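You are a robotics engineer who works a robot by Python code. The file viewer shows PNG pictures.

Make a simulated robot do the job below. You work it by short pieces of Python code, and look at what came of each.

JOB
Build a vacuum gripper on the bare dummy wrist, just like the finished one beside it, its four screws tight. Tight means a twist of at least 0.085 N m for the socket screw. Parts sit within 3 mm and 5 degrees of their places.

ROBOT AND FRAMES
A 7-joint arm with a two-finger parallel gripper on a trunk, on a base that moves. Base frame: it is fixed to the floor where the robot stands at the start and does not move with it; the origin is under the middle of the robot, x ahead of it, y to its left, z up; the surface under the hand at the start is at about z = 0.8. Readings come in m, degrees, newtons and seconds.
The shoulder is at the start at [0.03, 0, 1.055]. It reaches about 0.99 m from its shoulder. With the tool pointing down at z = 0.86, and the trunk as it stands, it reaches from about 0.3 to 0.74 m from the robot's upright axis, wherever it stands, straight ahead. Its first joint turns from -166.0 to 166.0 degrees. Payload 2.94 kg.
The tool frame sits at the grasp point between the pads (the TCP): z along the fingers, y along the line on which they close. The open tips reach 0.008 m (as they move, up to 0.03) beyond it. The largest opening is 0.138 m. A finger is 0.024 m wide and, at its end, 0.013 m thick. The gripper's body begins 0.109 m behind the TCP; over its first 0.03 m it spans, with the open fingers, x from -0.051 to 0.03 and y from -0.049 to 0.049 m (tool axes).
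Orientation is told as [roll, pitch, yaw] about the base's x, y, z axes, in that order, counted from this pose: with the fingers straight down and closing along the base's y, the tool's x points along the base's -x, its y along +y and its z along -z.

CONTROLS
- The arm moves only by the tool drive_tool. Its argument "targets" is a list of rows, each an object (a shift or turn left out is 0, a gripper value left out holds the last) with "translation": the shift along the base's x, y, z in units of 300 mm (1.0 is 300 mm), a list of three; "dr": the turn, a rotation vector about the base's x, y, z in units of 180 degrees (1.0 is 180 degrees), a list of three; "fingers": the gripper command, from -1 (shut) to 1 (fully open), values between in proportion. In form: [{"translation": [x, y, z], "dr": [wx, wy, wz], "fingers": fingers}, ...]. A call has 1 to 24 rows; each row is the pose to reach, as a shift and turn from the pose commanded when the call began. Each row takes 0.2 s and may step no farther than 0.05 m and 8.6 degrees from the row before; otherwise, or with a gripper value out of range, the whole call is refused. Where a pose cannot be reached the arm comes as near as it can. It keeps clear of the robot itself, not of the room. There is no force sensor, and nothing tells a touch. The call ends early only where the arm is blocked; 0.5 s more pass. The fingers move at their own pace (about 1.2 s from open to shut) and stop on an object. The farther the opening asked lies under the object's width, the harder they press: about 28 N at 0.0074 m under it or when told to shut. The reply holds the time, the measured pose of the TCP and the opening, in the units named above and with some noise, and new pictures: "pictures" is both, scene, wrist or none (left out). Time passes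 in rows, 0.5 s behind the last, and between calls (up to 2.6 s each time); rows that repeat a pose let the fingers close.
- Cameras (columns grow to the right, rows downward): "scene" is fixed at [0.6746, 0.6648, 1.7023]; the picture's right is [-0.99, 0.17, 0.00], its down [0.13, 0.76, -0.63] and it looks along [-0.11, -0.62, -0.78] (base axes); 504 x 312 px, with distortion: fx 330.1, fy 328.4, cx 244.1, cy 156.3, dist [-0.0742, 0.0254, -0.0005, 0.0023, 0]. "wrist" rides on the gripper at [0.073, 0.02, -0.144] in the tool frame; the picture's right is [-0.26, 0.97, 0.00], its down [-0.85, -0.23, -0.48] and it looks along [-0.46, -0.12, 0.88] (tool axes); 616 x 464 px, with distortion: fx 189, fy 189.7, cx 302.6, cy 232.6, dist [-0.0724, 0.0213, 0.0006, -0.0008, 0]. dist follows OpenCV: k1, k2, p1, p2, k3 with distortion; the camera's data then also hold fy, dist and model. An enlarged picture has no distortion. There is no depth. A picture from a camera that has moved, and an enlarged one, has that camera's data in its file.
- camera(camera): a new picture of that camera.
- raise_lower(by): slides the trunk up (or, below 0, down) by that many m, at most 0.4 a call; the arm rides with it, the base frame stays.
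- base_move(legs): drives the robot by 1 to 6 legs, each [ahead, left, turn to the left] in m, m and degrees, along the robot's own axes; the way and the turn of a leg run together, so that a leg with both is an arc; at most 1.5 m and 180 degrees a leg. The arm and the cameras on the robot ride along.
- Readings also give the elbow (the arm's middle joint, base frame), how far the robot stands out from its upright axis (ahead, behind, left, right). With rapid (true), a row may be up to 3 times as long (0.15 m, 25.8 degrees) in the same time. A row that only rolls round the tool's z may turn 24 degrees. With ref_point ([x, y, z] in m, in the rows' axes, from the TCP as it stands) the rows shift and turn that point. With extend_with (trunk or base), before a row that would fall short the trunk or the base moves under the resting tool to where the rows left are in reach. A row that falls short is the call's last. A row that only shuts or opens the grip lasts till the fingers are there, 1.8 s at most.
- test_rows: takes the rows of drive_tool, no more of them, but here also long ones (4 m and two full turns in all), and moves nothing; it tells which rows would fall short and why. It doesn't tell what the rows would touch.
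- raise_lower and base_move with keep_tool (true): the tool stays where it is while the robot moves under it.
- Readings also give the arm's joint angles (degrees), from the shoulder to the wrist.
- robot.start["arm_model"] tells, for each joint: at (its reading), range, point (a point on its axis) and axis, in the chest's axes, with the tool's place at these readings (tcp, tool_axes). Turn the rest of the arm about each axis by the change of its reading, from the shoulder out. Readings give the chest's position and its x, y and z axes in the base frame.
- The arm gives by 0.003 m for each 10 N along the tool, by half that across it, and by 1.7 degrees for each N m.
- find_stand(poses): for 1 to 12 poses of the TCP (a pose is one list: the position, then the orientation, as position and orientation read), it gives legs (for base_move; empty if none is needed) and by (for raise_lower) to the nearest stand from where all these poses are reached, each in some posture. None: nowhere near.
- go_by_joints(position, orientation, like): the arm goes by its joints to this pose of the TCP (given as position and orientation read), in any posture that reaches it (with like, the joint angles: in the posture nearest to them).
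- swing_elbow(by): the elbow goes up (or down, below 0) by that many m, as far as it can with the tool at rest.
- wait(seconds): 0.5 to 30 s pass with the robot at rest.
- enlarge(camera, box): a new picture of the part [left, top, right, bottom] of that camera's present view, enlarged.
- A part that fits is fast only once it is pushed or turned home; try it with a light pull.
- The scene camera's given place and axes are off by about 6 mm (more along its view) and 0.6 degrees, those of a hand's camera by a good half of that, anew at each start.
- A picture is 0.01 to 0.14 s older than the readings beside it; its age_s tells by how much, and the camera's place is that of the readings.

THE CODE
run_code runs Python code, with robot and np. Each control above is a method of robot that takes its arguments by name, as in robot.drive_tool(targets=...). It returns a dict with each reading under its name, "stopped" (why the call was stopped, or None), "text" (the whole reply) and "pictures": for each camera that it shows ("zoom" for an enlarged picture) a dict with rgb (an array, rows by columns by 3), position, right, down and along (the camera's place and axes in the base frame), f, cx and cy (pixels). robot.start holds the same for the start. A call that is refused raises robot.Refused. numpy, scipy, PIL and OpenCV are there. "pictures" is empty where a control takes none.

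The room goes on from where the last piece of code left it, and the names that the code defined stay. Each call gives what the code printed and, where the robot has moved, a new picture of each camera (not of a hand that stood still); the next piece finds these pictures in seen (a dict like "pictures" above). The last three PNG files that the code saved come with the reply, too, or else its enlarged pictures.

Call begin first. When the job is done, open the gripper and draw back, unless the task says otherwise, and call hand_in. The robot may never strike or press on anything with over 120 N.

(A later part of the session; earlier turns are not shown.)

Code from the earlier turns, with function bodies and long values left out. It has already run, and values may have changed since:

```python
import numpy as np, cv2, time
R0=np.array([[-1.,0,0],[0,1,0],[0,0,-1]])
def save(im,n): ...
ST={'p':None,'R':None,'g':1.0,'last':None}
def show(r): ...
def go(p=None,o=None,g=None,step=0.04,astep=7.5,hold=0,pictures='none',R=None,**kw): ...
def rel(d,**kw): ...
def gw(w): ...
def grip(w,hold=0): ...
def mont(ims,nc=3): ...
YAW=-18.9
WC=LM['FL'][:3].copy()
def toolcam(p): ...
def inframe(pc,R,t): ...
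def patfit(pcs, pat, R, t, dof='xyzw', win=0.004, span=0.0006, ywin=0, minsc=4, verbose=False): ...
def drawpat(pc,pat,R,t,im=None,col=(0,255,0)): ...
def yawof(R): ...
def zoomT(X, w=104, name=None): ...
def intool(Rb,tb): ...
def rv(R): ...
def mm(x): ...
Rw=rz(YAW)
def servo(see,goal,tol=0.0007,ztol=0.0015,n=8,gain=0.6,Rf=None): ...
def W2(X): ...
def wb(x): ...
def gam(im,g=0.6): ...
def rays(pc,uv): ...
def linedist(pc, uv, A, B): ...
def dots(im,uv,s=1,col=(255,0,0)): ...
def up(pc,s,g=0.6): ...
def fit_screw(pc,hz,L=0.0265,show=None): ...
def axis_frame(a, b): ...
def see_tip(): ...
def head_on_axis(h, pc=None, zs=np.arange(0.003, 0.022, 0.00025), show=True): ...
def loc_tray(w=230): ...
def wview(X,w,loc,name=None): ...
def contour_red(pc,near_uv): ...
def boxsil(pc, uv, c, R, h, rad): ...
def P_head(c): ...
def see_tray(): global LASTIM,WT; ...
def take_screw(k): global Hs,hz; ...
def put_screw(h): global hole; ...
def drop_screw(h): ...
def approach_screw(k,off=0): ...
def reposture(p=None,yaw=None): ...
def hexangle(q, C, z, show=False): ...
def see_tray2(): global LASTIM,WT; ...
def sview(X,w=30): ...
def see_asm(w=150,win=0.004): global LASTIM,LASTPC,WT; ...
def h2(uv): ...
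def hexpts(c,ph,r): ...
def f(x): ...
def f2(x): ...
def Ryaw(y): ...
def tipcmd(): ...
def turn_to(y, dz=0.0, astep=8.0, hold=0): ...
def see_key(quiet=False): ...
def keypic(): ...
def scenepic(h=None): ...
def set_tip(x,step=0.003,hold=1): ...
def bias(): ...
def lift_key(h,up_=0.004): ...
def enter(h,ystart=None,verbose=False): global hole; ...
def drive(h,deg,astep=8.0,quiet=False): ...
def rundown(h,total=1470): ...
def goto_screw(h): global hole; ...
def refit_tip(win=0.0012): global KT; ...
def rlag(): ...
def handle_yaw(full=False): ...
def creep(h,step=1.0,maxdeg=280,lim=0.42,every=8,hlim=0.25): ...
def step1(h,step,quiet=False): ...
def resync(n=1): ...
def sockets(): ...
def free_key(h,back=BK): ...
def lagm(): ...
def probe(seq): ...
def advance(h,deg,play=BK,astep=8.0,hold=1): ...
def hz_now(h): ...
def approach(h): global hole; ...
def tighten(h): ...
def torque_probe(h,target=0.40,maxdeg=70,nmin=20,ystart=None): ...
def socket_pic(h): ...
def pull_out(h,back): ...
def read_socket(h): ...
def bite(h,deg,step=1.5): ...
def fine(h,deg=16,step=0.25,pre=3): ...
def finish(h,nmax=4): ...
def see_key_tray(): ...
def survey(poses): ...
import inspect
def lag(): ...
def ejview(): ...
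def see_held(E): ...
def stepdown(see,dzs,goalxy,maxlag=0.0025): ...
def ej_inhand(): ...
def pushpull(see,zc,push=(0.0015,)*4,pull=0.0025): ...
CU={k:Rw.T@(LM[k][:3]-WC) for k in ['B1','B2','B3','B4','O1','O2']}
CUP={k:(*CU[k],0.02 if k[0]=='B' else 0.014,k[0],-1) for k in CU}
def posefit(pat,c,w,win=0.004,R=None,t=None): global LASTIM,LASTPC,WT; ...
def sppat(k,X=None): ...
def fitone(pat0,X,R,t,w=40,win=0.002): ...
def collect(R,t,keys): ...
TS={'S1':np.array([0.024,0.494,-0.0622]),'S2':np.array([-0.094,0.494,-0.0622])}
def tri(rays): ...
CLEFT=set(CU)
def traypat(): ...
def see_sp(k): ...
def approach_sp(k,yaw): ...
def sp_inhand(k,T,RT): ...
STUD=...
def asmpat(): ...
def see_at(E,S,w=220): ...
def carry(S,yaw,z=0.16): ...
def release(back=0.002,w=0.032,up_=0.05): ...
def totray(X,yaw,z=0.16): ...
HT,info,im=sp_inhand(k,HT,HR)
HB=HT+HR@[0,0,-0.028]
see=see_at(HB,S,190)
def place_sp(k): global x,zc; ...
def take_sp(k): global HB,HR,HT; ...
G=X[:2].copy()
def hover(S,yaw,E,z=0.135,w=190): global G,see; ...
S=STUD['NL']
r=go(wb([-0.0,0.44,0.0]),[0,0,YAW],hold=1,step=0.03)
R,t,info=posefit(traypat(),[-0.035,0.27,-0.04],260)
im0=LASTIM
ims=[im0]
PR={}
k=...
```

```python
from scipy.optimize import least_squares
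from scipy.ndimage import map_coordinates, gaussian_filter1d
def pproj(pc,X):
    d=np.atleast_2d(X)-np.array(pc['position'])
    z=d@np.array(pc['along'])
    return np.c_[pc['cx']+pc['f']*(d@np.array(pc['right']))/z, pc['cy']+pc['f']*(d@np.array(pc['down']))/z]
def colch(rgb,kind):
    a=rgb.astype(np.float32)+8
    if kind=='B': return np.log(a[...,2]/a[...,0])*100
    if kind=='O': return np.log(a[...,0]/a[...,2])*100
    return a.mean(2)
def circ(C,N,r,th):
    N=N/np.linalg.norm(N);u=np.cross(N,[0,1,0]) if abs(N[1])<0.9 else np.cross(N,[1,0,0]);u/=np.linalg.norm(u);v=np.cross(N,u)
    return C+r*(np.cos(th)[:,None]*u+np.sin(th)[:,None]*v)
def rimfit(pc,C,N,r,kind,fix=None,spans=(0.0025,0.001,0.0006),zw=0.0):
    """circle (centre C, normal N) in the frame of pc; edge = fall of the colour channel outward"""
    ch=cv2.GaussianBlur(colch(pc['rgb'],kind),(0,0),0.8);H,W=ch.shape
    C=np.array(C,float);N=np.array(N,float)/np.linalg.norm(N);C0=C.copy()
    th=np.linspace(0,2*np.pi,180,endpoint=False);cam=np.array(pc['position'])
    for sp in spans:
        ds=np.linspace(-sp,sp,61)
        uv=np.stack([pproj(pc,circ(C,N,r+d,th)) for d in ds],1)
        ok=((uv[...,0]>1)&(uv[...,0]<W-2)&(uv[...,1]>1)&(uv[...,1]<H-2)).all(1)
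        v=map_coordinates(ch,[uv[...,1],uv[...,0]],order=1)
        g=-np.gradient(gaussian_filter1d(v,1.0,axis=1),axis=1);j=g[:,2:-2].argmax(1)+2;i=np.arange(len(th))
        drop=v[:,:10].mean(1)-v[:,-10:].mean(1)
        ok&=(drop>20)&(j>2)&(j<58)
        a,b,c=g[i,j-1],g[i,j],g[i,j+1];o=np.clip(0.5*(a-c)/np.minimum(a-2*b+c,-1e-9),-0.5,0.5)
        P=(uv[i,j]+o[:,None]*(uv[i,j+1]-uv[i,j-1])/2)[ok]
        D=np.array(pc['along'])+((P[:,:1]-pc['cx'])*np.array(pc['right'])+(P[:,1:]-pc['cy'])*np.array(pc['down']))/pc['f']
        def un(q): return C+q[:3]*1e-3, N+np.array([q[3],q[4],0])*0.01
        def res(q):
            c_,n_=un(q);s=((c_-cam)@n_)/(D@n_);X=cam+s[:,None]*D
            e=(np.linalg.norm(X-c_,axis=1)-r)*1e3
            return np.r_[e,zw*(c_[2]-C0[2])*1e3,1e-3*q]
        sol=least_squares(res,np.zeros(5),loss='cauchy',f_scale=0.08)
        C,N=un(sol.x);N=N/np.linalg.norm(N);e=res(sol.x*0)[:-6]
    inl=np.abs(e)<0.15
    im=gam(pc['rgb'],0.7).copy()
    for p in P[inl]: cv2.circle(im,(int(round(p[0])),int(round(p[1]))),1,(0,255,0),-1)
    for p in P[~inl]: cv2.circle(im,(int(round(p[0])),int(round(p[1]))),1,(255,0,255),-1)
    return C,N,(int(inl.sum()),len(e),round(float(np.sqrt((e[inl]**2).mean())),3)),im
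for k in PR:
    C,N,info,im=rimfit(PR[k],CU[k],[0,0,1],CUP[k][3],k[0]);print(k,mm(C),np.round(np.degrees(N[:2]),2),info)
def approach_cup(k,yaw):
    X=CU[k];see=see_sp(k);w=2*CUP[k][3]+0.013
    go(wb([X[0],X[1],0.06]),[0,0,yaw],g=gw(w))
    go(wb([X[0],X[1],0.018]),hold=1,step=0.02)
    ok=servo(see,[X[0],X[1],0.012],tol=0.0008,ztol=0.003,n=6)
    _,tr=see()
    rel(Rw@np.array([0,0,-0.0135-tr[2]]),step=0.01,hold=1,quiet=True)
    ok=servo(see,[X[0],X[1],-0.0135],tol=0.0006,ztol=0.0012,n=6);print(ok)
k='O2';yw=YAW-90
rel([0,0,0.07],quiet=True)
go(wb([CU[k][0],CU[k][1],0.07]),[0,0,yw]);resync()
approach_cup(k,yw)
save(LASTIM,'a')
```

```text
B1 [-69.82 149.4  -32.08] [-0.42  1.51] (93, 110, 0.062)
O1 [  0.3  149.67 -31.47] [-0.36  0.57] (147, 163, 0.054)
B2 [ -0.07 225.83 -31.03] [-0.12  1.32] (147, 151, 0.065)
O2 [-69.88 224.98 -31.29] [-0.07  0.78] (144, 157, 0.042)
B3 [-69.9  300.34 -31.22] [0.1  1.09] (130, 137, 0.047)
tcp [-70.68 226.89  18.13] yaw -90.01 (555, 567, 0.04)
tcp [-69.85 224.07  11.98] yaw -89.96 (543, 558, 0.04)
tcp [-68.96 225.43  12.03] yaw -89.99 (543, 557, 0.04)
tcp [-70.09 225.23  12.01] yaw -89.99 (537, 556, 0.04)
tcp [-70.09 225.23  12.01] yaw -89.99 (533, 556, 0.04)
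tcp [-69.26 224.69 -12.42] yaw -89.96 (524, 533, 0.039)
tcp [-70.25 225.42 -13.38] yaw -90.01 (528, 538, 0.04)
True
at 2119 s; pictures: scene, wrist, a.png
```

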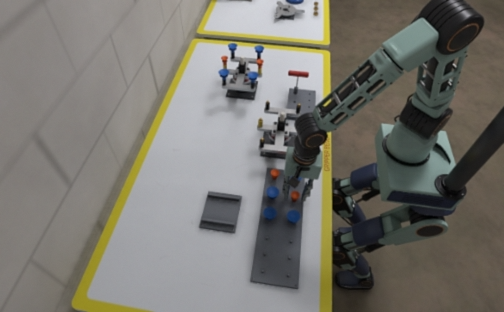

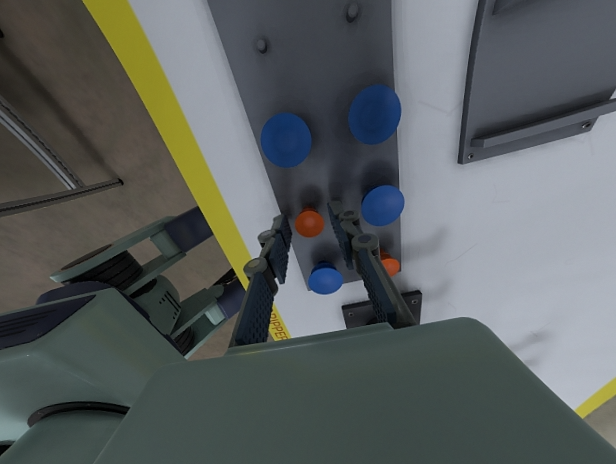

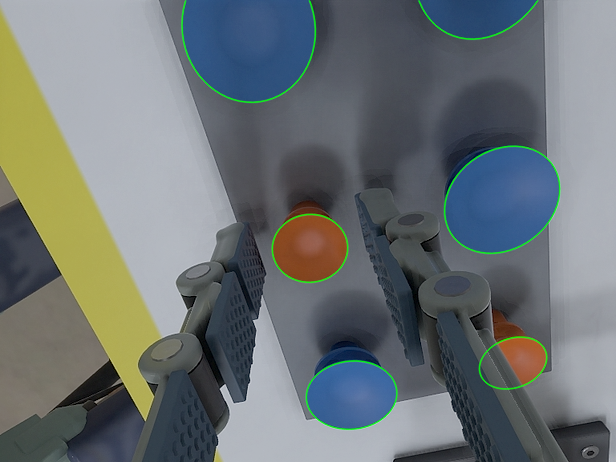

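```python
def cup_inhand(k,T,N=(0,0,1),zw=0.0):
    r=CUP[k][3]
    p=zoomT(T+[0,0,0.004],64 if r<0.015 else 80);pc=toolcam(p)
    C,N,info,im=rimfit(pc,T,N,r,k[0],zw=zw)
    print('   rim in tool',mm(C),'tilt',np.round(np.degrees(N[:2]),2),info)
    return C,N,im
def take_cup(k):
    global HT,HN,HB,N0,CH0
    see=see_sp(k);see();R,t=WT
    T=R@CU[k]+t;print('expected',mm(T),'down',np.round(np.degrees((R@[0,0,-1])[:2]),2))
    C0,N0,im0=cup_inhand(k,T)
    CH0=C0-T      # bias of the fit
    grip(2*CUP[k][3]+0.004,1);r=go(g=-1,hold=2);show(r)
    CLEFT.discard(k)
    C1,N1,im1=cup_inhand(k,C0,N0)
    for dz in [0.003,0.004,0.006]:
        rel([0,0,dz],step=0.004,hold=1,quiet=True);print(lag())
    rel([0,0,0.035],step=0.015,hold=1,quiet=True)
    C2,N2,im2=cup_inhand(k,C1,N1)
    HT=C2-CH0;HN=N2-N0+R@[0,0,-1];HN/=np.linalg.norm(HN);HB=HT+0.032*HN
    print('top',mm(HT),'bottom',mm(HB),'opening',ST['last']['opening'])
    return [im0,im1,im2]
ims=take_cup(k)
_,tr=see_sp(k)()
s=sview(tr+[0,0,-0.03],30)
save(mont(ims+[LASTIM,gam(s['rgb'],0.7)],3),'a')
```

```text
tcp [-70.25 225.42 -13.38] yaw -90.01 (528, 538, 0.04)
expected [-0.32  0.13 17.7 ] down [ 0.1 -0.2]
   rim in tool [-0.79  0.14 18.47] tilt [-0.73 -0.49] (180, 180, 0.027)
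pos [0.4262 0.155  0.8569] ori [0.2, -0.1, -108.9] open 0.0274 q [-48.0, 19.2, -20.7, 124.2, 10.7, 38.1, 109.5] stop None
   rim in tool [-0.69  0.12 18.01] tilt [-0.29 -0.01] (141, 165, 0.035)
[0.74 0.48 0.89]
[0.53 2.63 0.19]
[0.06 2.15 0.19]
   rim in tool [-0.53  0.17 17.63] tilt [0.04 0.14] (153, 176, 0.047)
top [-0.06  0.15 16.86] bottom [ 0.43  0.39 48.85] opening 0.0274
tcp [-70.67 223.3   34.55] yaw -90.0 (470, 483, 0.039)
at 2124 s; pictures: scene, wrist, a.png
```

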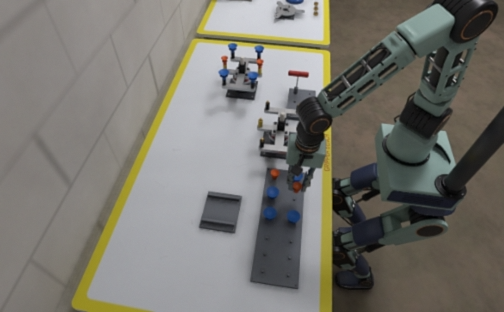

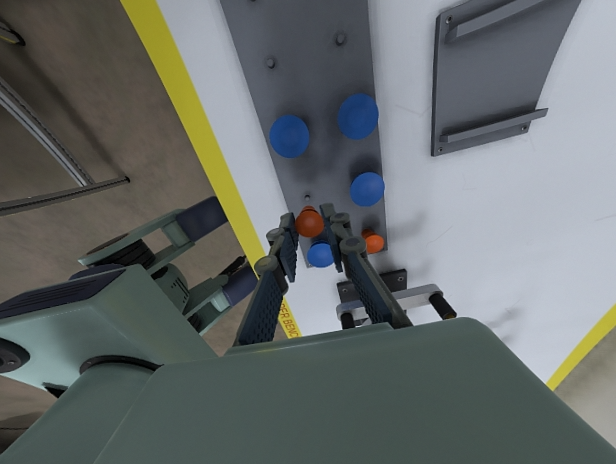

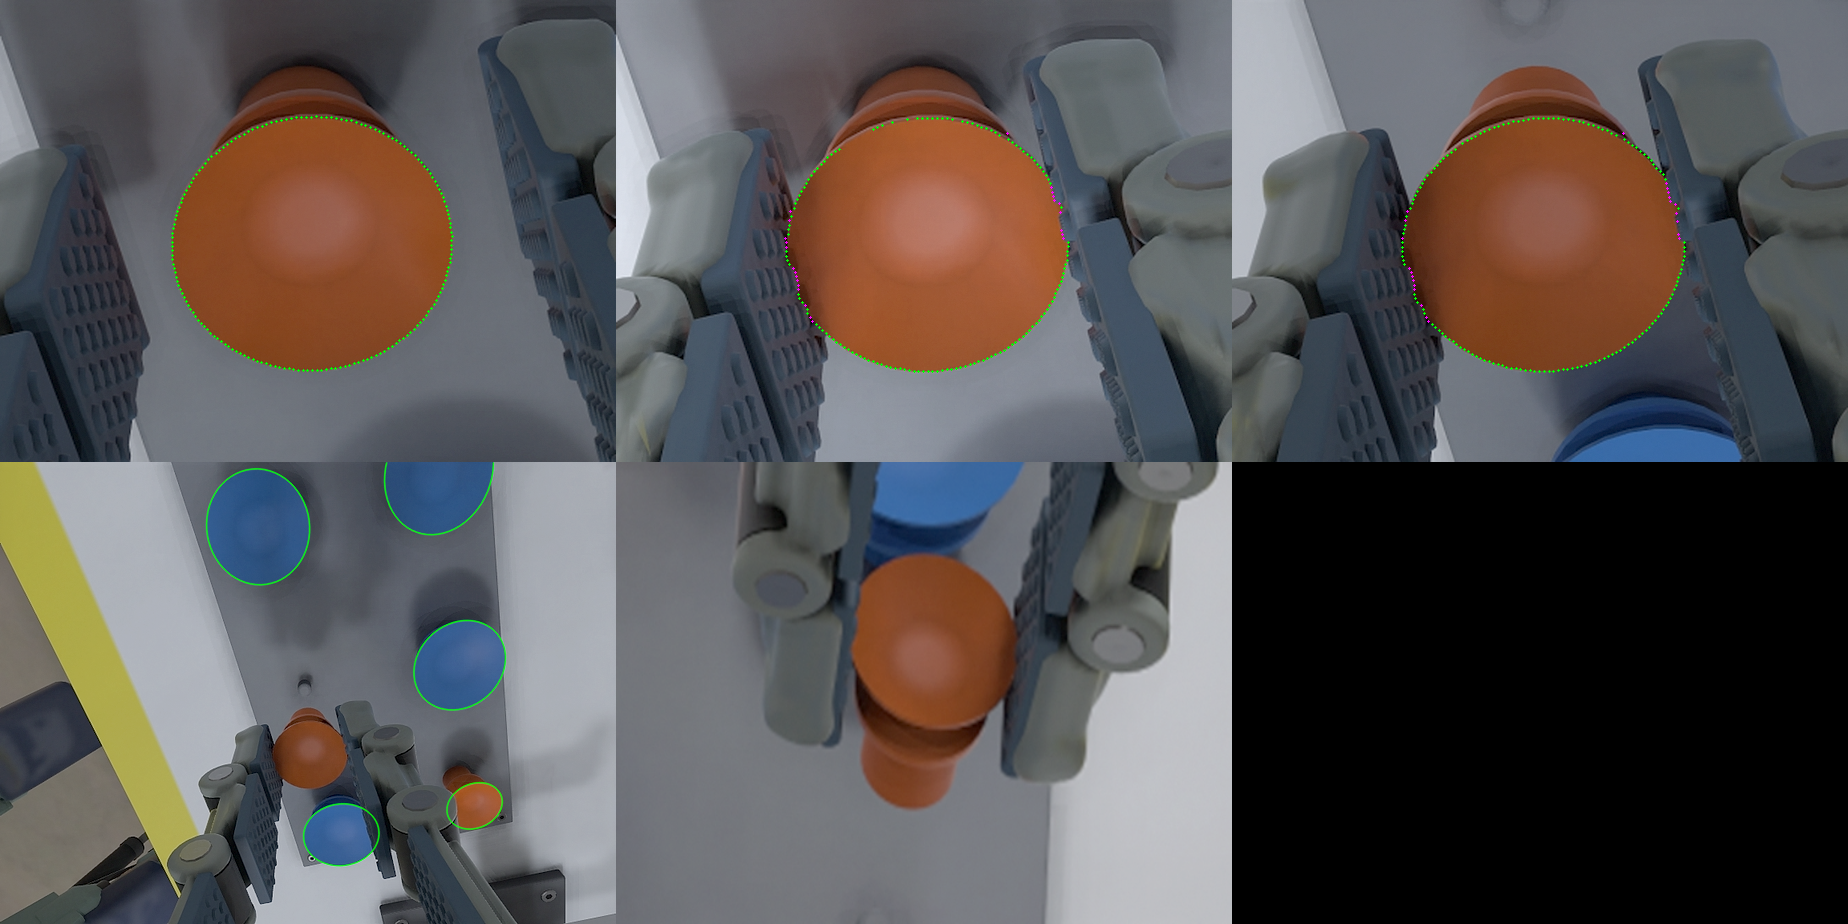

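```python
HB=np.array([0.0,0.00015,0.0495]);HT=np.array([-0.0005,0.00015,0.018])
GS={'FM':(0.06977,0.00106),'NM':(-0.07009,-0.00159),'FR':(0.05653,-0.08926),'NR':(-0.05363,-0.09129),'FL':(0.0532,0.09104),'NL':(-0.05696,0.08901)}
def hover_cup(sk,yaw,w=190):
    global see,G,S
    S=STUD[sk];G=np.array(GS[sk])
    carry(S,yaw,z=0.175)
    go(wb([S[0],S[1],0.135]),hold=1,step=0.02)
    see=see_at(HB,S,w);_,x=see()
    rel(Rw@(np.array([*G,0.069])-x),step=0.01,hold=1,quiet=True)
    ok=servo(see,[*G,0.064],tol=0.0005,ztol=0.0015,n=10);print(ok)
hover_cup('FM',YAW-90)
s0=sview([*G,0.065],25)
C,N,im1=cup_inhand(k,HT)
x,zc=stepdown(see,[0.003,0.002,0.002,0.002,0.002],G,maxlag=0.002)
C,N,im2=cup_inhand(k,HT)
s=sview([*G,0.065],25)
save(mont([LASTIM,im1,im2,gam(s0['rgb'],0.7),gam(s['rgb'],0.7)],3),'a')
```

```text
pos [ 0.4857 -0.1022  1.0453] ori [-0.1, 0.1, -109.1] open 0.0274 q [-25.4, 19.6, -37.6, 90.9, 12.3, 73.9, 75.6] stop None
held pt [70.19  0.68 84.48] yaw -90.16 (163, 209, 0.081)
held pt [69.24  0.67 70.36] yaw -90.09 (156, 188, 0.076)
held pt [70.74  2.52 62.91] yaw -90.12 (135, 166, 0.074)
held pt [69.89  1.29 63.9 ] yaw -90.15 (131, 166, 0.07)
True
   rim in tool [-0.53  0.14 17.7 ] tilt [0.62 0.02] (150, 170, 0.045)
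held pt [69.89  1.3  63.9 ] yaw -90.15 (129, 166, 0.076)
held pt [68.98  1.19 61.04] yaw -90.17 (128, 166, 0.078)
   cmd z 60.9 lag 0.14
held pt [70.14  1.51 58.7 ] yaw -90.16 (130, 170, 0.08)
   cmd z 58.9 lag -0.2
held pt [70.    1.43 57.02] yaw -90.12 (137, 158, 0.058)
   cmd z 56.9 lag 0.12
held pt [70.25  1.39 55.56] yaw -90.17 (133, 160, 0.06)
   cmd z 54.9 lag 0.67
held pt [70.09  1.22 53.51] yaw -90.22 (125, 154, 0.08)
   cmd z 52.9 lag 0.61
   rim in tool [-0.53  0.13 17.69] tilt [0.61 0.04] (153, 171, 0.047)
at 2133 s; pictures: scene, wrist, a.png
```

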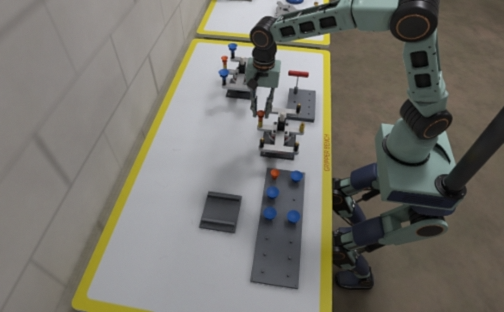

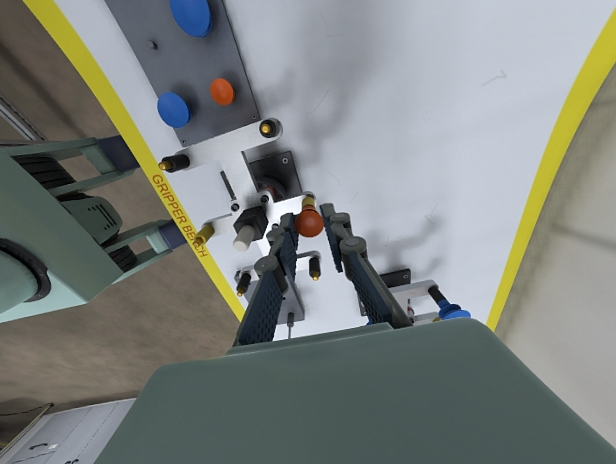

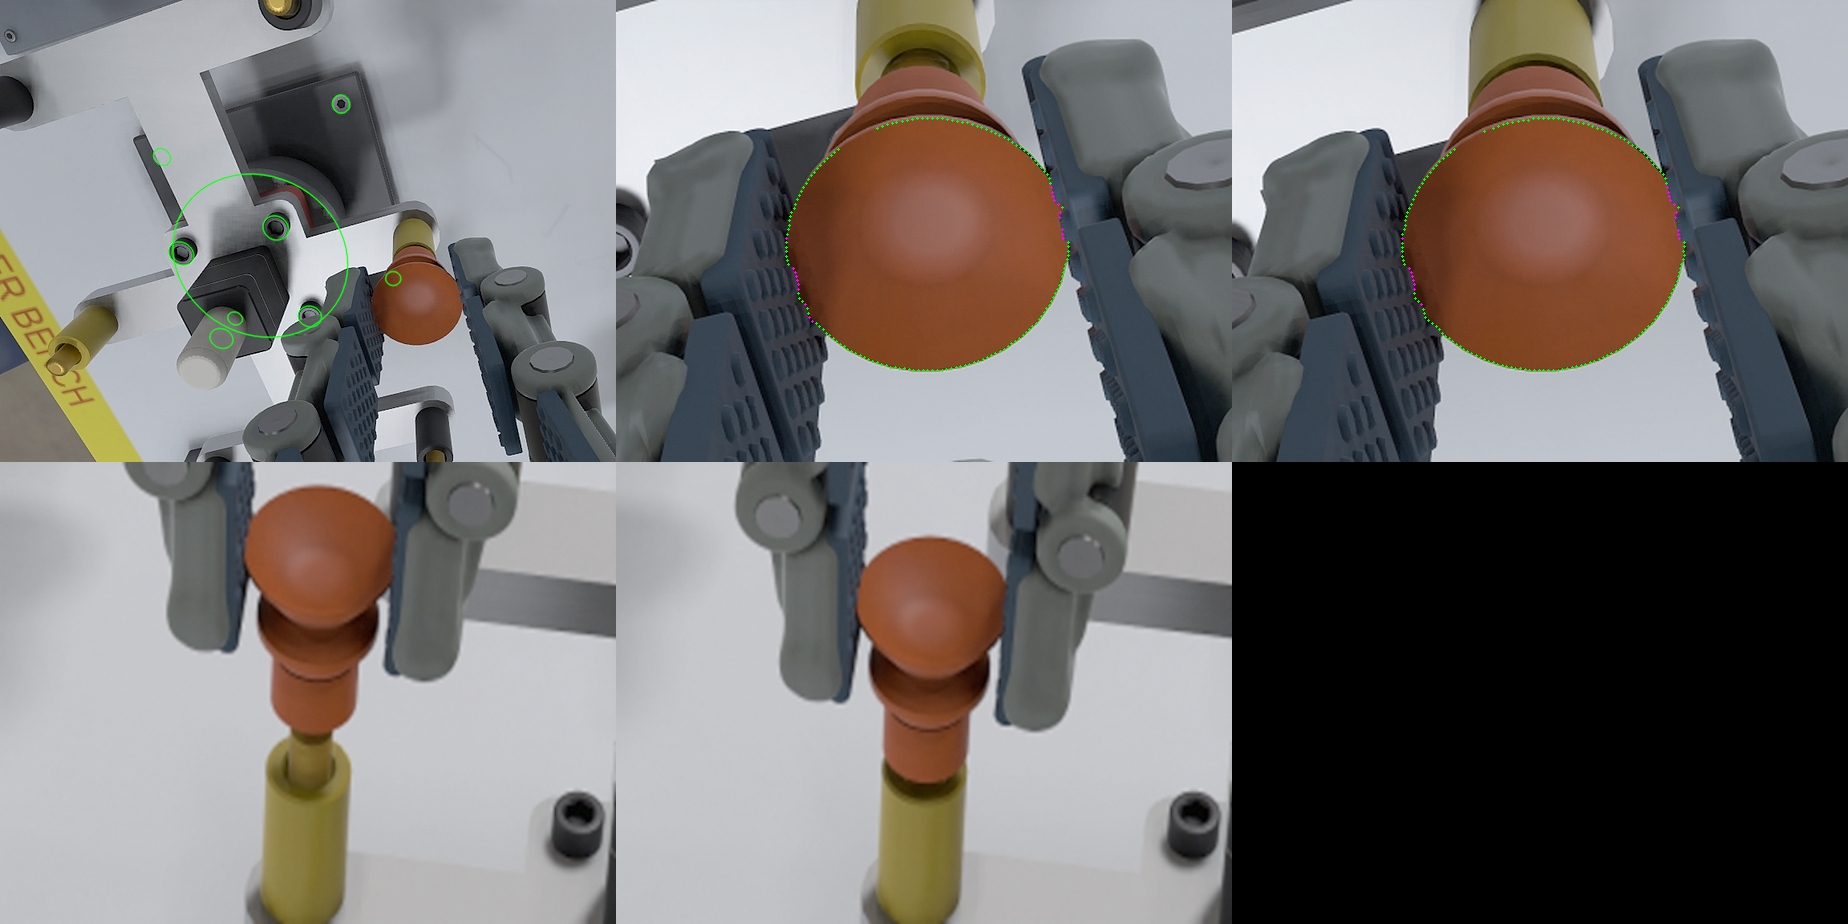

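```python
def pushcup(k,zc,push=(0.002,0.002,0.002,0.002,0.0015),pulls=(0.001,0.0012,0.0013)):
    ims=[]
    for dz in push:
        rel([0,0,-dz],step=0.004,hold=1,quiet=True);zc-=dz
        _,x=see();print('   cmd z',round(zc*1000,2),'lag',round((x[2]-zc)*1000,2))
        C,N,im=cup_inhand(k,HT)
        if x[2]-zc>0.0055: break
    ims.append(im);z0=x[2];c0=C.copy()
    for dz in [z0-zc,*pulls]:
        rel([0,0,dz],step=0.004,hold=1,quiet=True);zc+=dz
        _,x=see();print('   cmd z',round(zc*1000,2),'lag',round((x[2]-zc)*1000,2))
        if x[2]-z0>0.001: break
    C,N,im=cup_inhand(k,HT);ims.append(im)
    print('rose',round((x[2]-z0)*1000,2),'slip',mm(C-c0))
    return x,zc,z0,ims
x,zc,z0,ims=pushcup(k,zc)
s=sview([*G,0.065],25)
save(mont(ims+[gam(s['rgb'],0.7)],3),'a')
```

```text
held pt [70.23  1.47 50.97] yaw -90.32 (118, 143, 0.06)
   cmd z 50.9 lag 0.07
   rim in tool [-0.55  0.13 17.72] tilt [0.52 0.01] (147, 167, 0.046)
held pt [70.12  1.17 49.8 ] yaw -90.33 (119, 144, 0.062)
   cmd z 48.9 lag 0.9
   rim in tool [-0.58  0.13 17.77] tilt [ 0.41 -0.03] (150, 169, 0.05)
held pt [70.15  1.26 49.76] yaw -90.26 (125, 155, 0.06)
   cmd z 46.9 lag 2.86
   rim in tool [-0.6   0.12 17.82] tilt [ 0.29 -0.04] (148, 168, 0.048)
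held pt [70.17  1.31 49.83] yaw -90.21 (118, 141, 0.057)
   cmd z 44.9 lag 4.93
   rim in tool [-0.59  0.13 17.8 ] tilt [ 0.29 -0.02] (150, 169, 0.049)
held pt [69.99  1.42 49.71] yaw -90.12 (133, 157, 0.043)
   cmd z 43.4 lag 6.31
   rim in tool [-0.57  0.14 17.74] tilt [ 0.35 -0.08] (149, 170, 0.045)
held pt [70.06  1.4  49.73] yaw -90.17 (128, 145, 0.058)
   cmd z 49.71 lag 0.02
held pt [70.11  1.51 49.87] yaw -90.11 (126, 144, 0.058)
   cmd z 50.71 lag -0.84
held pt [70.08  1.45 49.78] yaw -90.16 (127, 143, 0.058)
   cmd z 51.91 lag -2.13
held pt [70.1   1.41 49.87] yaw -90.17 (115, 142, 0.062)
   cmd z 53.21 lag -3.34
   rim in tool [-0.58  0.12 17.75] tilt [ 0.3  -0.07] (153, 171, 0.048)
rose 0.16 slip [-0.01 -0.02  0.01]
at 2138 s; pictures: scene, wrist, a.png
```

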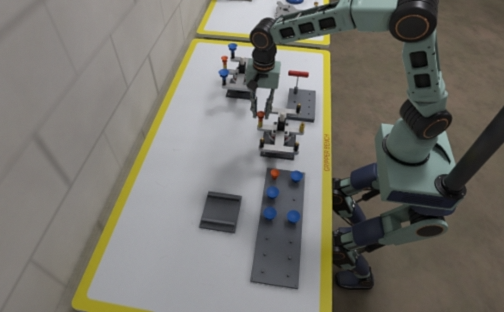

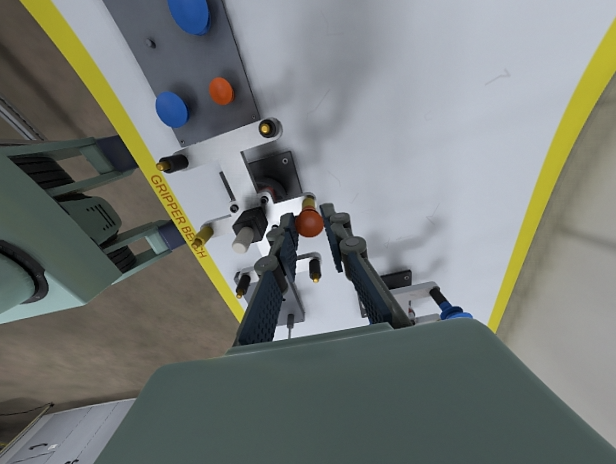

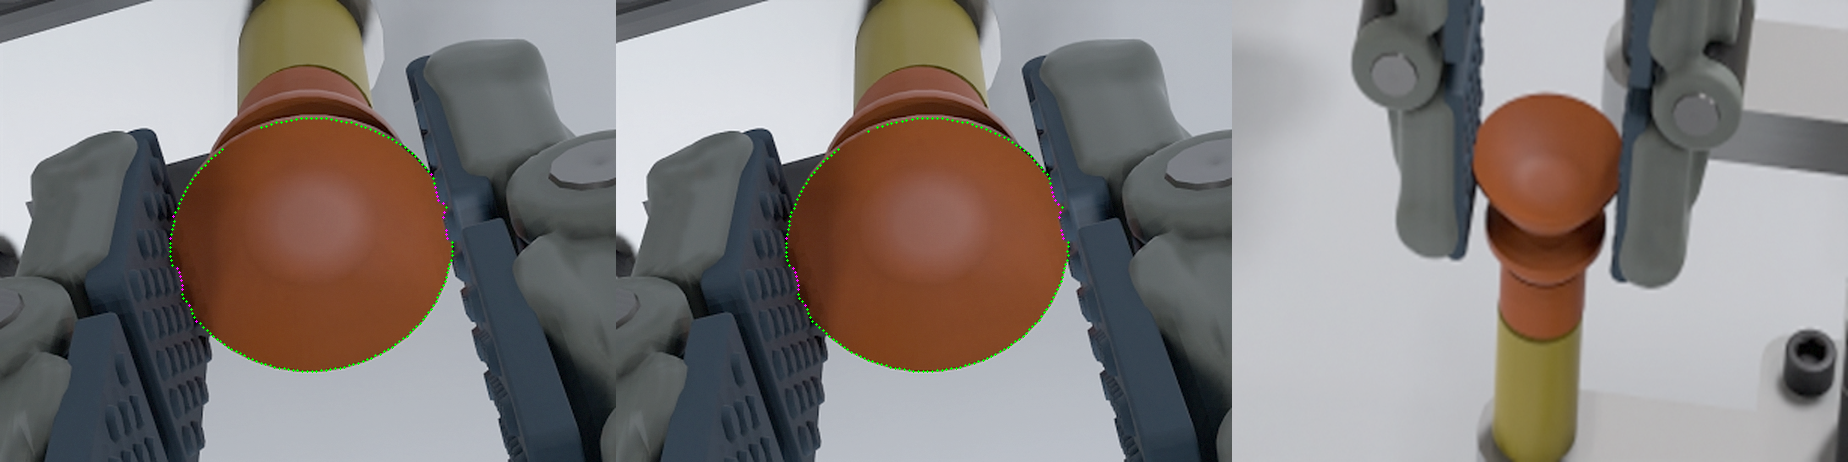

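```python
release(back=zc-z0,w=0.044,up_=0.05)
go(wb([0.03,0.0,0.20]));r=go([0.40,-0.06,1.16],[0,0,YAW]);reposture();show(ST['last'])
def take_cup(k):
    global HT,HB,N0
    see=see_sp(k);see();R,t=WT
    T=R@CU[k]+t;D=R@[0,0,-1];print('expected',mm(T),'down',np.round(np.degrees(D[:2]),2))
    C0,N0,im0=cup_inhand(k,T)
    grip(2*CUP[k][3]+0.004,1);r=go(g=-1,hold=2);show(r)
    CLEFT.discard(k)
    C1,N1,im1=cup_inhand(k,C0,N0)
    for dz in [0.003,0.004,0.006]:
        rel([0,0,dz],step=0.004,hold=1,quiet=True);print(lag())
    rel([0,0,0.035],step=0.015,hold=1,quiet=True)
    C2,N2,im2=cup_inhand(k,C1,N1)
    HT=T.copy();HT[1]=C2[1];HB=HT+0.0318*D
    print('top',mm(HT),'bottom',mm(HB),'opening',ST['last']['opening'])
    return [im0,im1,im2]
# the two screws at the tray's near end as further landmarks
TS['S3']=np.array([0.0236,0.1262,-0.0622]);TS['S4']=np.array([-0.0929,0.1262,-0.0622])
k='O1';yw=YAW+90
go(wb([CU[k][0],CU[k][1]+0.04,0.20]),[0,0,yw]);resync()
go(wb([CU[k][0],CU[k][1]+0.04,0.10]),g=gw(0.041),hold=1)
R,t,info=posefit([CUP[c] for c in CLEFT],[-0.035,0.19,-0.04],230);print(info,mm(-R.T@t));im0=LASTIM
ims=[im0]
for s_ in ['S3','S4']:
    X,cam,info,im=fitone([(0,0,0,0.0028,'G',-1)],TS[s_],R,t,win=0.004);print(s_,mm(X),info);ims.append(im)
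save(mont(ims,3),'a')
```

```text
pos [ 0.3999 -0.0602  1.1596] ori [0.0, 0.1, -18.9] open 0.044 q [-25.9, -0.3, -28.9, 92.8, -0.1, 87.6, -3.5] stop None
pos [ 0.3999 -0.0602  1.1596] ori [0.0, 0.1, -18.9] open 0.044 q [-25.9, -0.3, -28.9, 92.8, -0.1, 87.6, -3.5] stop None
(420, 443, 0.039) [  0.59 189.27  99.03]
S3 [ 27.06 123.48 -62.2 ] (11, 16, 0.095)
Traceback (most recent call last):
  File "code165", line 26, in <module>
    X,cam,info,im=fitone([(0,0,0,0.0028,'G',-1)],TS[s_],R,t,win=0.004);print(s_,mm(X),info);ims.append(im)
                  ~~~~~~^^^^^^^^^^^^^^^^^^^^^^^^^^^^^^^^^^^^^^^^^^^^^^
  File "code138", line 7, in fitone
    R2,t2,info=patfit(pc,pat0,R,R@X+t,dof='xy',win=win,span=0.0004)
               ~~~~~~^^^^^^^^^^^^^^^^^^^^^^^^^^^^^^^^^^^^^^^^^^^^^^
RuntimeError: pattern not seen
at 2150 s; pictures: scene, wrist, 4265_zoom.png, 4266_zoom.png, 4267_zoom.png
```

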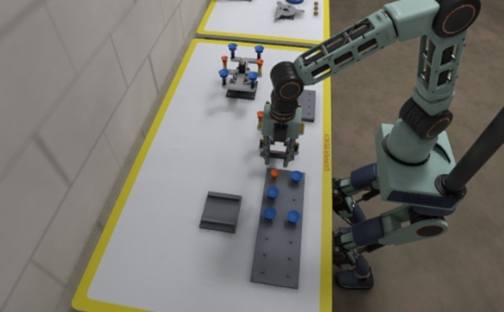

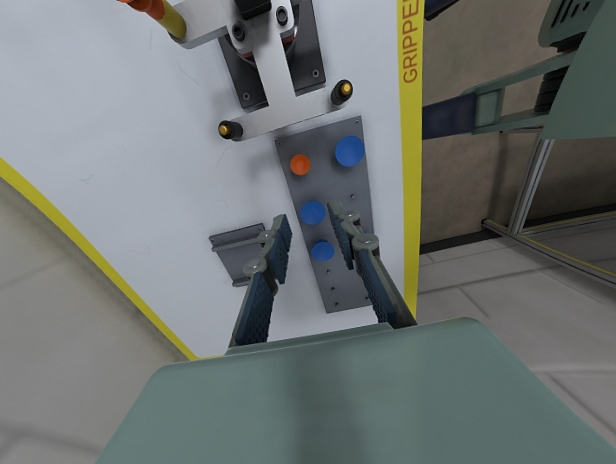

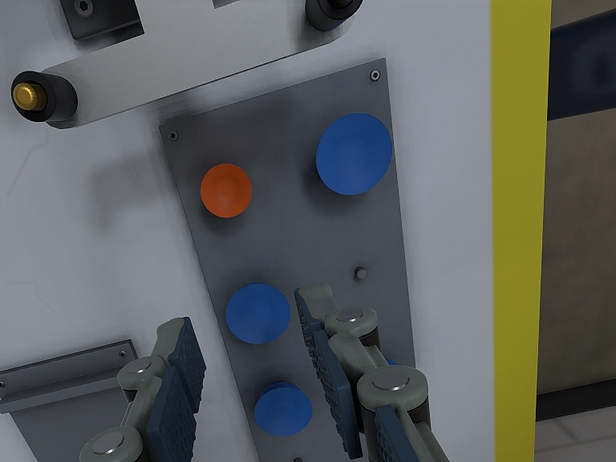

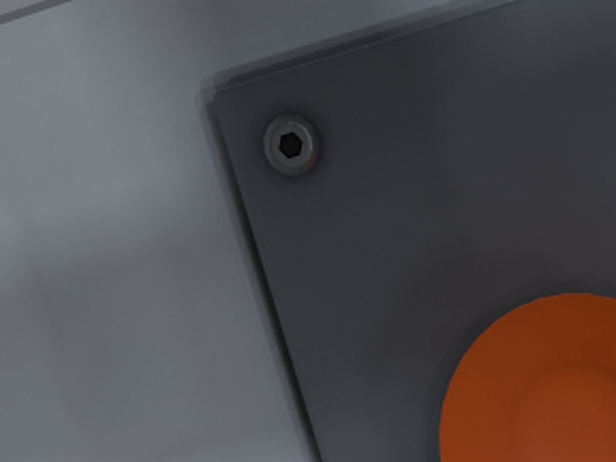

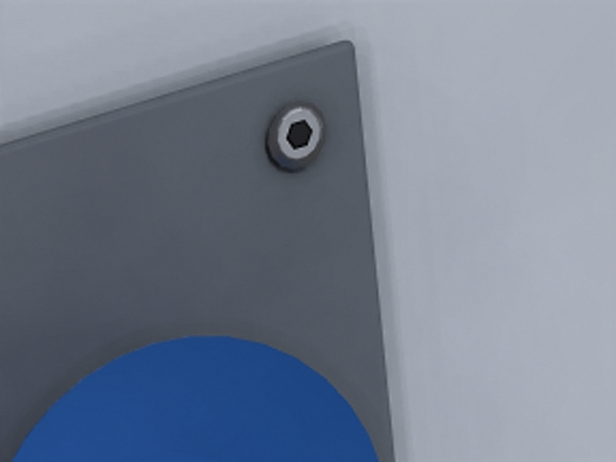

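```python
TS.pop('S3');TS.pop('S4')
yw=YAW-90
go(wb([CU[k][0],CU[k][1]+0.04,0.12]),[0,0,YAW]);go(wb([CU[k][0],CU[k][1],0.12]),[0,0,yw]);resync()
approach_cup(k,yw);im0=LASTIM
ims=take_cup(k)
save(mont([im0]+ims,2),'a')
```

```text
tcp [  1.64 148.86  17.66] yaw -89.99 (317, 322, 0.02)
tcp [  0.46 151.3   11.24] yaw -90.0 (303, 311, 0.02)
tcp [  0.43 150.94  11.65] yaw -89.99 (307, 312, 0.021)
tcp [ -1.13 149.11  11.48] yaw -90.0 (306, 314, 0.02)
tcp [ -0.13 150.35  12.78] yaw -89.99 (306, 313, 0.02)
tcp [ -0.13 150.34  12.77] yaw -89.99 (306, 313, 0.021)
tcp [ -0.49 149.47 -13.96] yaw -89.98 (299, 301, 0.02)
tcp [ -0.67 150.57 -12.81] yaw -89.98 (298, 300, 0.021)
tcp [  0.84 150.68 -13.77] yaw -89.99 (301, 302, 0.02)
tcp [  0.21 149.57 -13.68] yaw -89.99 (297, 301, 0.021)
True
tcp [  0.21 149.57 -13.67] yaw -89.98 (297, 301, 0.02)
expected [ 0.45 -0.26 17.41] down [-0.1 -0.1]
   rim in tool [ 0.19 -0.21 17.64] tilt [-0.58  0.  ] (179, 180, 0.03)
pos [0.4679 0.06   0.8551] ori [0.0, 0.1, -108.9] open 0.0275 q [-46.3, 26.8, -36.3, 117.2, 23.1, 43.0, 85.3] stop None
   rim in tool [ 0.23  0.11 17.65] tilt [-0.3   1.02] (150, 174, 0.041)
[ 1.95  1.05 -1.88]
[ 0.87  1.11 -0.48]
[ 1.26 -0.35 -1.68]
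   rim in tool [ 0.3   0.12 17.43] tilt [-0.1   0.73] (150, 170, 0.043)
top [ 0.45  0.12 17.41] bottom [ 0.39  0.06 49.21] opening 0.0275
at 2167 s; pictures: scene, wrist, a.png
```

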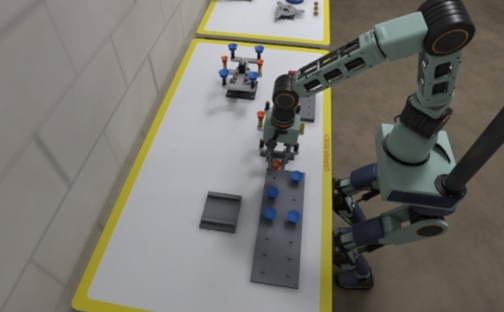

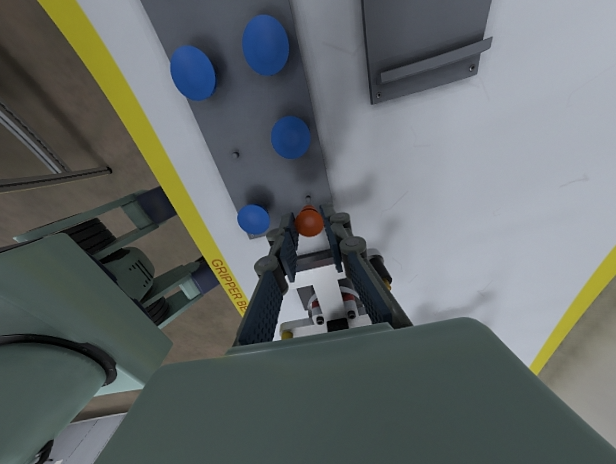

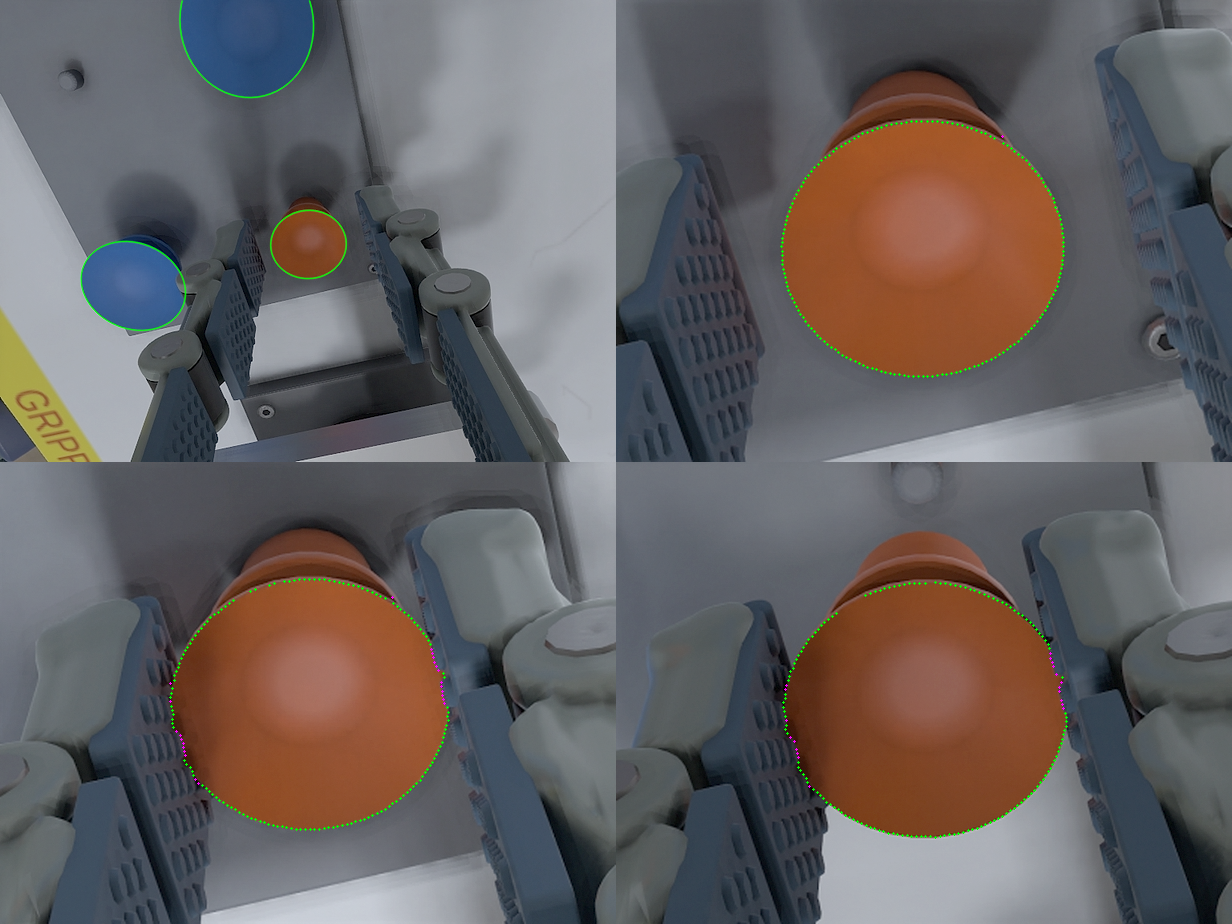

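```python
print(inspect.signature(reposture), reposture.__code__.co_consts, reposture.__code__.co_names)
print([(j['range']) for j in robot.start['arm_model']['joints']] if 'joints' in robot.start['arm_model'] else robot.start['arm_model'])
hover_cup('NM',YAW-90)
show(ST['last'])
s0=sview([*G,0.065],25)
C,N,im1=cup_inhand(k,HT)
x,zc=stepdown(see,[0.003,0.002,0.002,0.002,0.002],G,maxlag=0.002)
C,N,im2=cup_inhand(k,HT)
s=sview([*G,0.065],25)
save(mont([LASTIM,im1,im2,gam(s0['rgb'],0.7),gam(s['rgb'],0.7)],3),'a')
```

```text
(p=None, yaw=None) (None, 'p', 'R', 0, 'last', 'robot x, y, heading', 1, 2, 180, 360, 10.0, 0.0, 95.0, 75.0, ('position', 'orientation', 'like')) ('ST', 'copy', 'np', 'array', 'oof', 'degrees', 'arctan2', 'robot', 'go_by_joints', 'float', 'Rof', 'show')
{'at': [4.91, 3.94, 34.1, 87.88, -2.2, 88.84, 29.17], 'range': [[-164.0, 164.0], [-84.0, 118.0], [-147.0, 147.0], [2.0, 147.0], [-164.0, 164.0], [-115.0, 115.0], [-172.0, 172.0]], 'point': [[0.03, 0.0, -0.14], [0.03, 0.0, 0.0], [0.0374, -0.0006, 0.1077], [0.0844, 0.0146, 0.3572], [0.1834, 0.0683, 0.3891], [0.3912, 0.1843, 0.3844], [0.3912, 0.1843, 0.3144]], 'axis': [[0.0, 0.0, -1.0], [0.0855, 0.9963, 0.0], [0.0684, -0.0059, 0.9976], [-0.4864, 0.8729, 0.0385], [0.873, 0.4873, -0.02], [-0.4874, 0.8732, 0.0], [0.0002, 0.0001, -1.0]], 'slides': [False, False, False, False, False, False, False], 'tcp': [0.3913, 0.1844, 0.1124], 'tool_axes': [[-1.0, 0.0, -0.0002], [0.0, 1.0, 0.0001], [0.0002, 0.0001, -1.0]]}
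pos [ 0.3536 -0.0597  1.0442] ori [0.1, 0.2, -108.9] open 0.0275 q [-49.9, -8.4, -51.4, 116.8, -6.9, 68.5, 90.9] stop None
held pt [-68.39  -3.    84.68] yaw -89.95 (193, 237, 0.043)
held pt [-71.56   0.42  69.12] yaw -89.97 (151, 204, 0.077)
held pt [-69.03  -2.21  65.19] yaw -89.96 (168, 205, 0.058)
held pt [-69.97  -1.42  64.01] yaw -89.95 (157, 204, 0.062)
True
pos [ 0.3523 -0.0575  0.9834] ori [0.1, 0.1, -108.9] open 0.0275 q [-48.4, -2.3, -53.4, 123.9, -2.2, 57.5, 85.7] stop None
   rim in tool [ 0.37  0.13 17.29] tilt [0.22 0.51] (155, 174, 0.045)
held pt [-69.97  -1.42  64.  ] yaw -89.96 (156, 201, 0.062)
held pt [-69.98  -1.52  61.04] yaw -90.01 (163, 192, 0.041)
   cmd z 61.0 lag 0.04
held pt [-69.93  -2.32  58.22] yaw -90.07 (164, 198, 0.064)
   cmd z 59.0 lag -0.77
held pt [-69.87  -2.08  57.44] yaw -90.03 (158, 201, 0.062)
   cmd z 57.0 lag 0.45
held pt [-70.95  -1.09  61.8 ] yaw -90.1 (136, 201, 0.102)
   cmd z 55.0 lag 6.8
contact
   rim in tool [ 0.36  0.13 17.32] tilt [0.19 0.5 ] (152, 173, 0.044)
at 2175 s; pictures: scene, wrist, a.png
```

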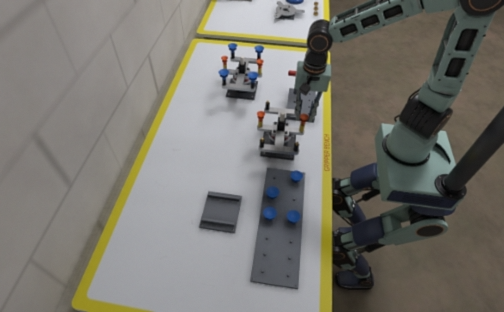

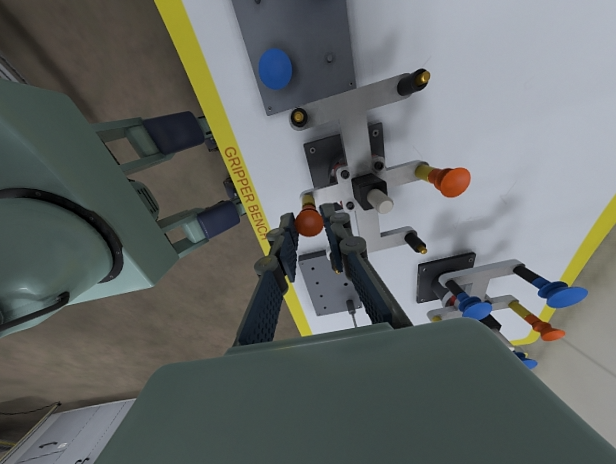

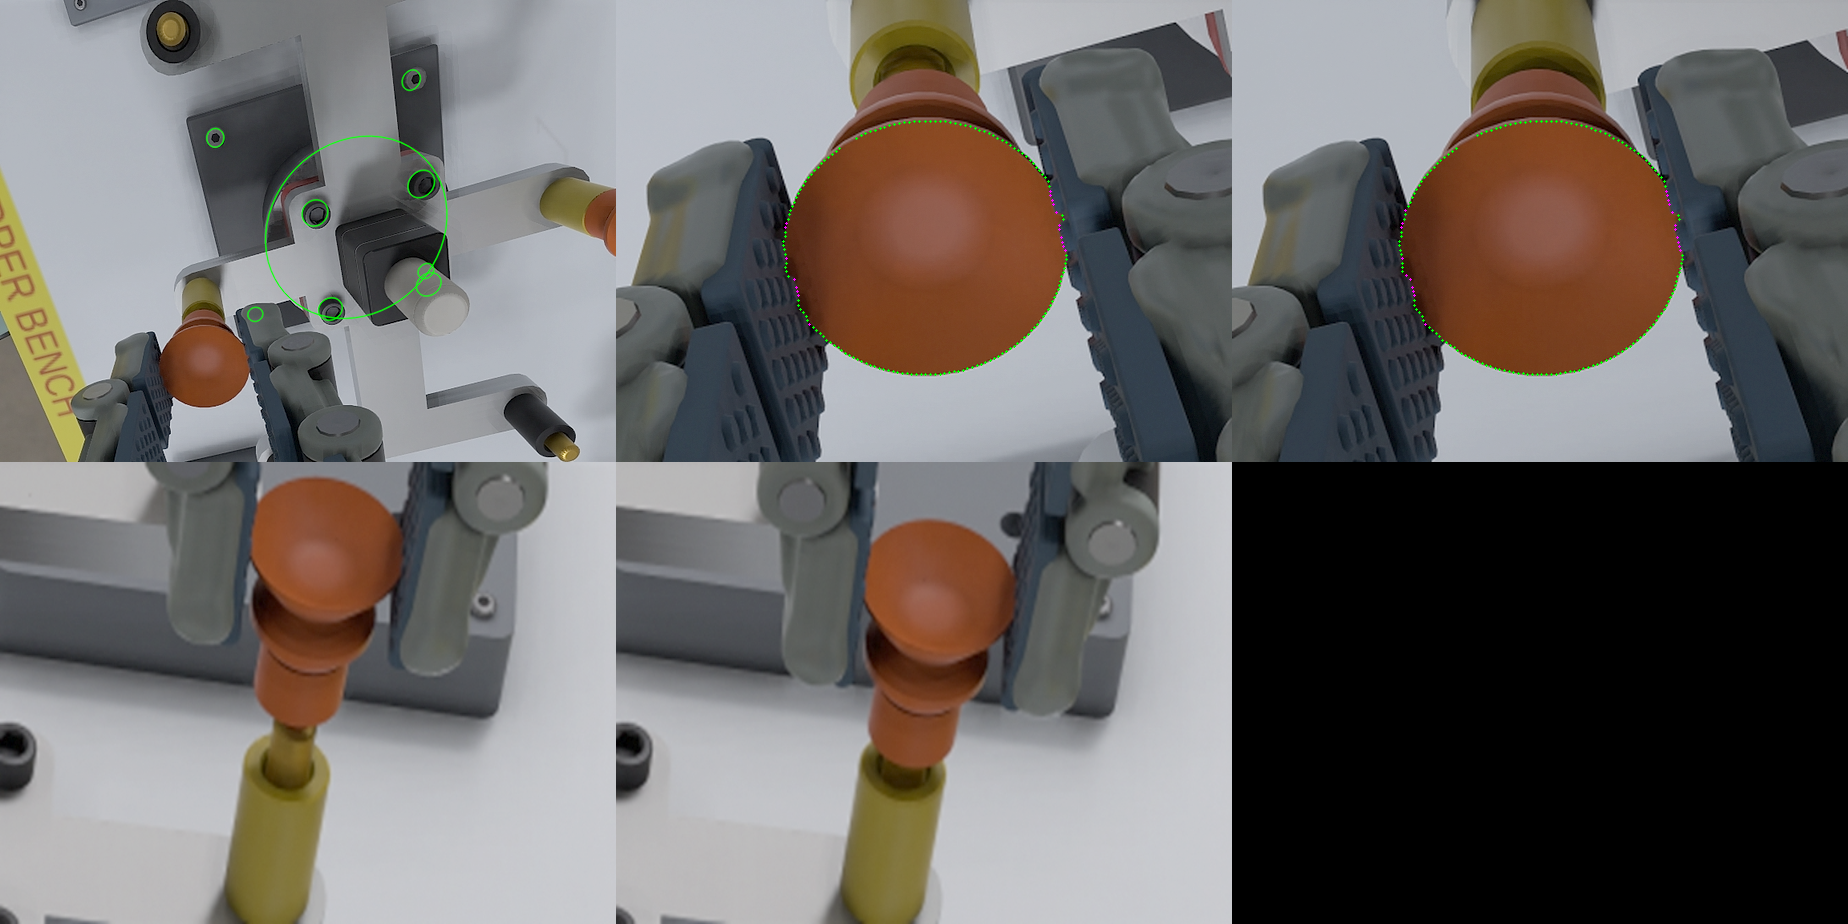

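```python
def see_at(E,S,w=220):
    def f():
        global LASTIM,WT
        c=np.array([S[0]*0.3,S[1]*0.3,-0.02])
        R,t,info=posefit(asmpat(),c,w);best=(R,t,info,LASTIM)
        if info[2]>0.085 or info[0]<0.72*info[1]:
            R0_,t0_=intool(Rw,WC)
            for d in [(0,0,0.003),(0,0,-0.003),(0,0,0.0)]:
                try: R,t,info=posefit(asmpat(),c,w+10,R=R0_,t=t0_+np.array(d))
                except RuntimeError: continue
                if info[0]/info[1]>best[2][0]/best[2][1]: best=(R,t,info,LASTIM)
        R,t,info,LASTIM=best;WT=(R,t)
        x=R.T@(E-t);print('held pt',mm(x),'yaw',round(yawof(R.T@R0.T),2),info)
        return R.T,x
    return f
see=see_at(HB,S,190)
for i in range(3): _,x=see()
print('by reading',mm(Rw.T@(np.array(ST['last']['position'])-WC)-[0,0,HB[2]]),'cmd',mm(Rw.T@(ST['p']-WC)-[0,0,HB[2]]))
save(LASTIM,'a')
```

```text
held pt [-70.95  -1.1   61.57] yaw -90.16 (136, 178, 0.096)
held pt [-70.95  -1.12  61.55] yaw -90.16 (144, 187, 0.099)
held pt [-70.95  -1.13  61.51] yaw -90.16 (137, 181, 0.093)
by reading [-71.32  -1.69  57.79] cmd [-71.    -0.92  55.28]
at 2175 s; pictures: a.png
```

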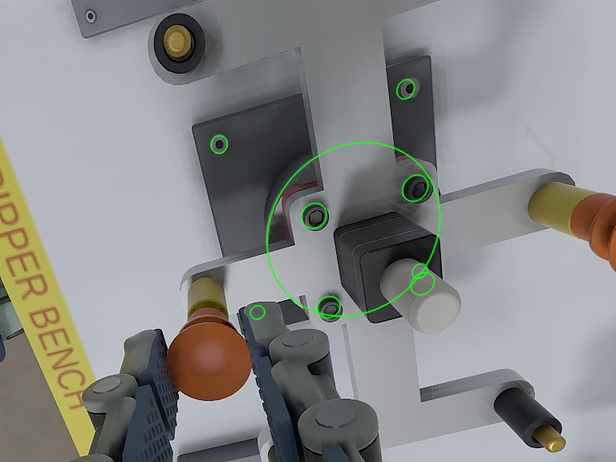

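```python
R0_,t0_=intool(Rw,WC);c=np.array([S[0]*0.3,S[1]*0.3,-0.02])
p=zoomT(R0_@c+t0_,150);pc=toolcam(p)
pat=[(q[0]-c[0],q[1]-c[1],q[2]-c[2],*q[3:]) for q in asmpat()]
ims=[]
for d in [-0.008,-0.006,-0.004,-0.002,0,0.002]:
    R,t2,info=patfit(pc,pat,R0_,t0_+R0_@c+[0,0,d],win=0.004,span=0.0005);t=t2-R@c
    print(d,mm(R.T@(HB-t)),round(yawof(R.T@R0.T),2),info);ims.append(gam(drawpat(pc,pat,R,t2),0.6))
print(ST['last']['orientation'])
save(mont([ims[1],ims[4]],2),'a')
```

```text
-0.008 [-70.48  -2.22  49.61] -89.91 (67, 115, 0.117)
-0.006 [-70.76  -1.53  55.42] -90.04 (179, 205, 0.042)
-0.004 [-70.76  -1.53  55.42] -90.04 (179, 205, 0.058)
-0.002 [-70.76  -1.54  55.42] -90.04 (177, 204, 0.05)
0 [-70.97  -1.03  61.79] -90.13 (134, 204, 0.107)
0.002 [-70.99  -1.    61.81] -90.16 (135, 190, 0.096)
[0.1, 0.0, -108.9]
at 2175 s; pictures: a.png
```

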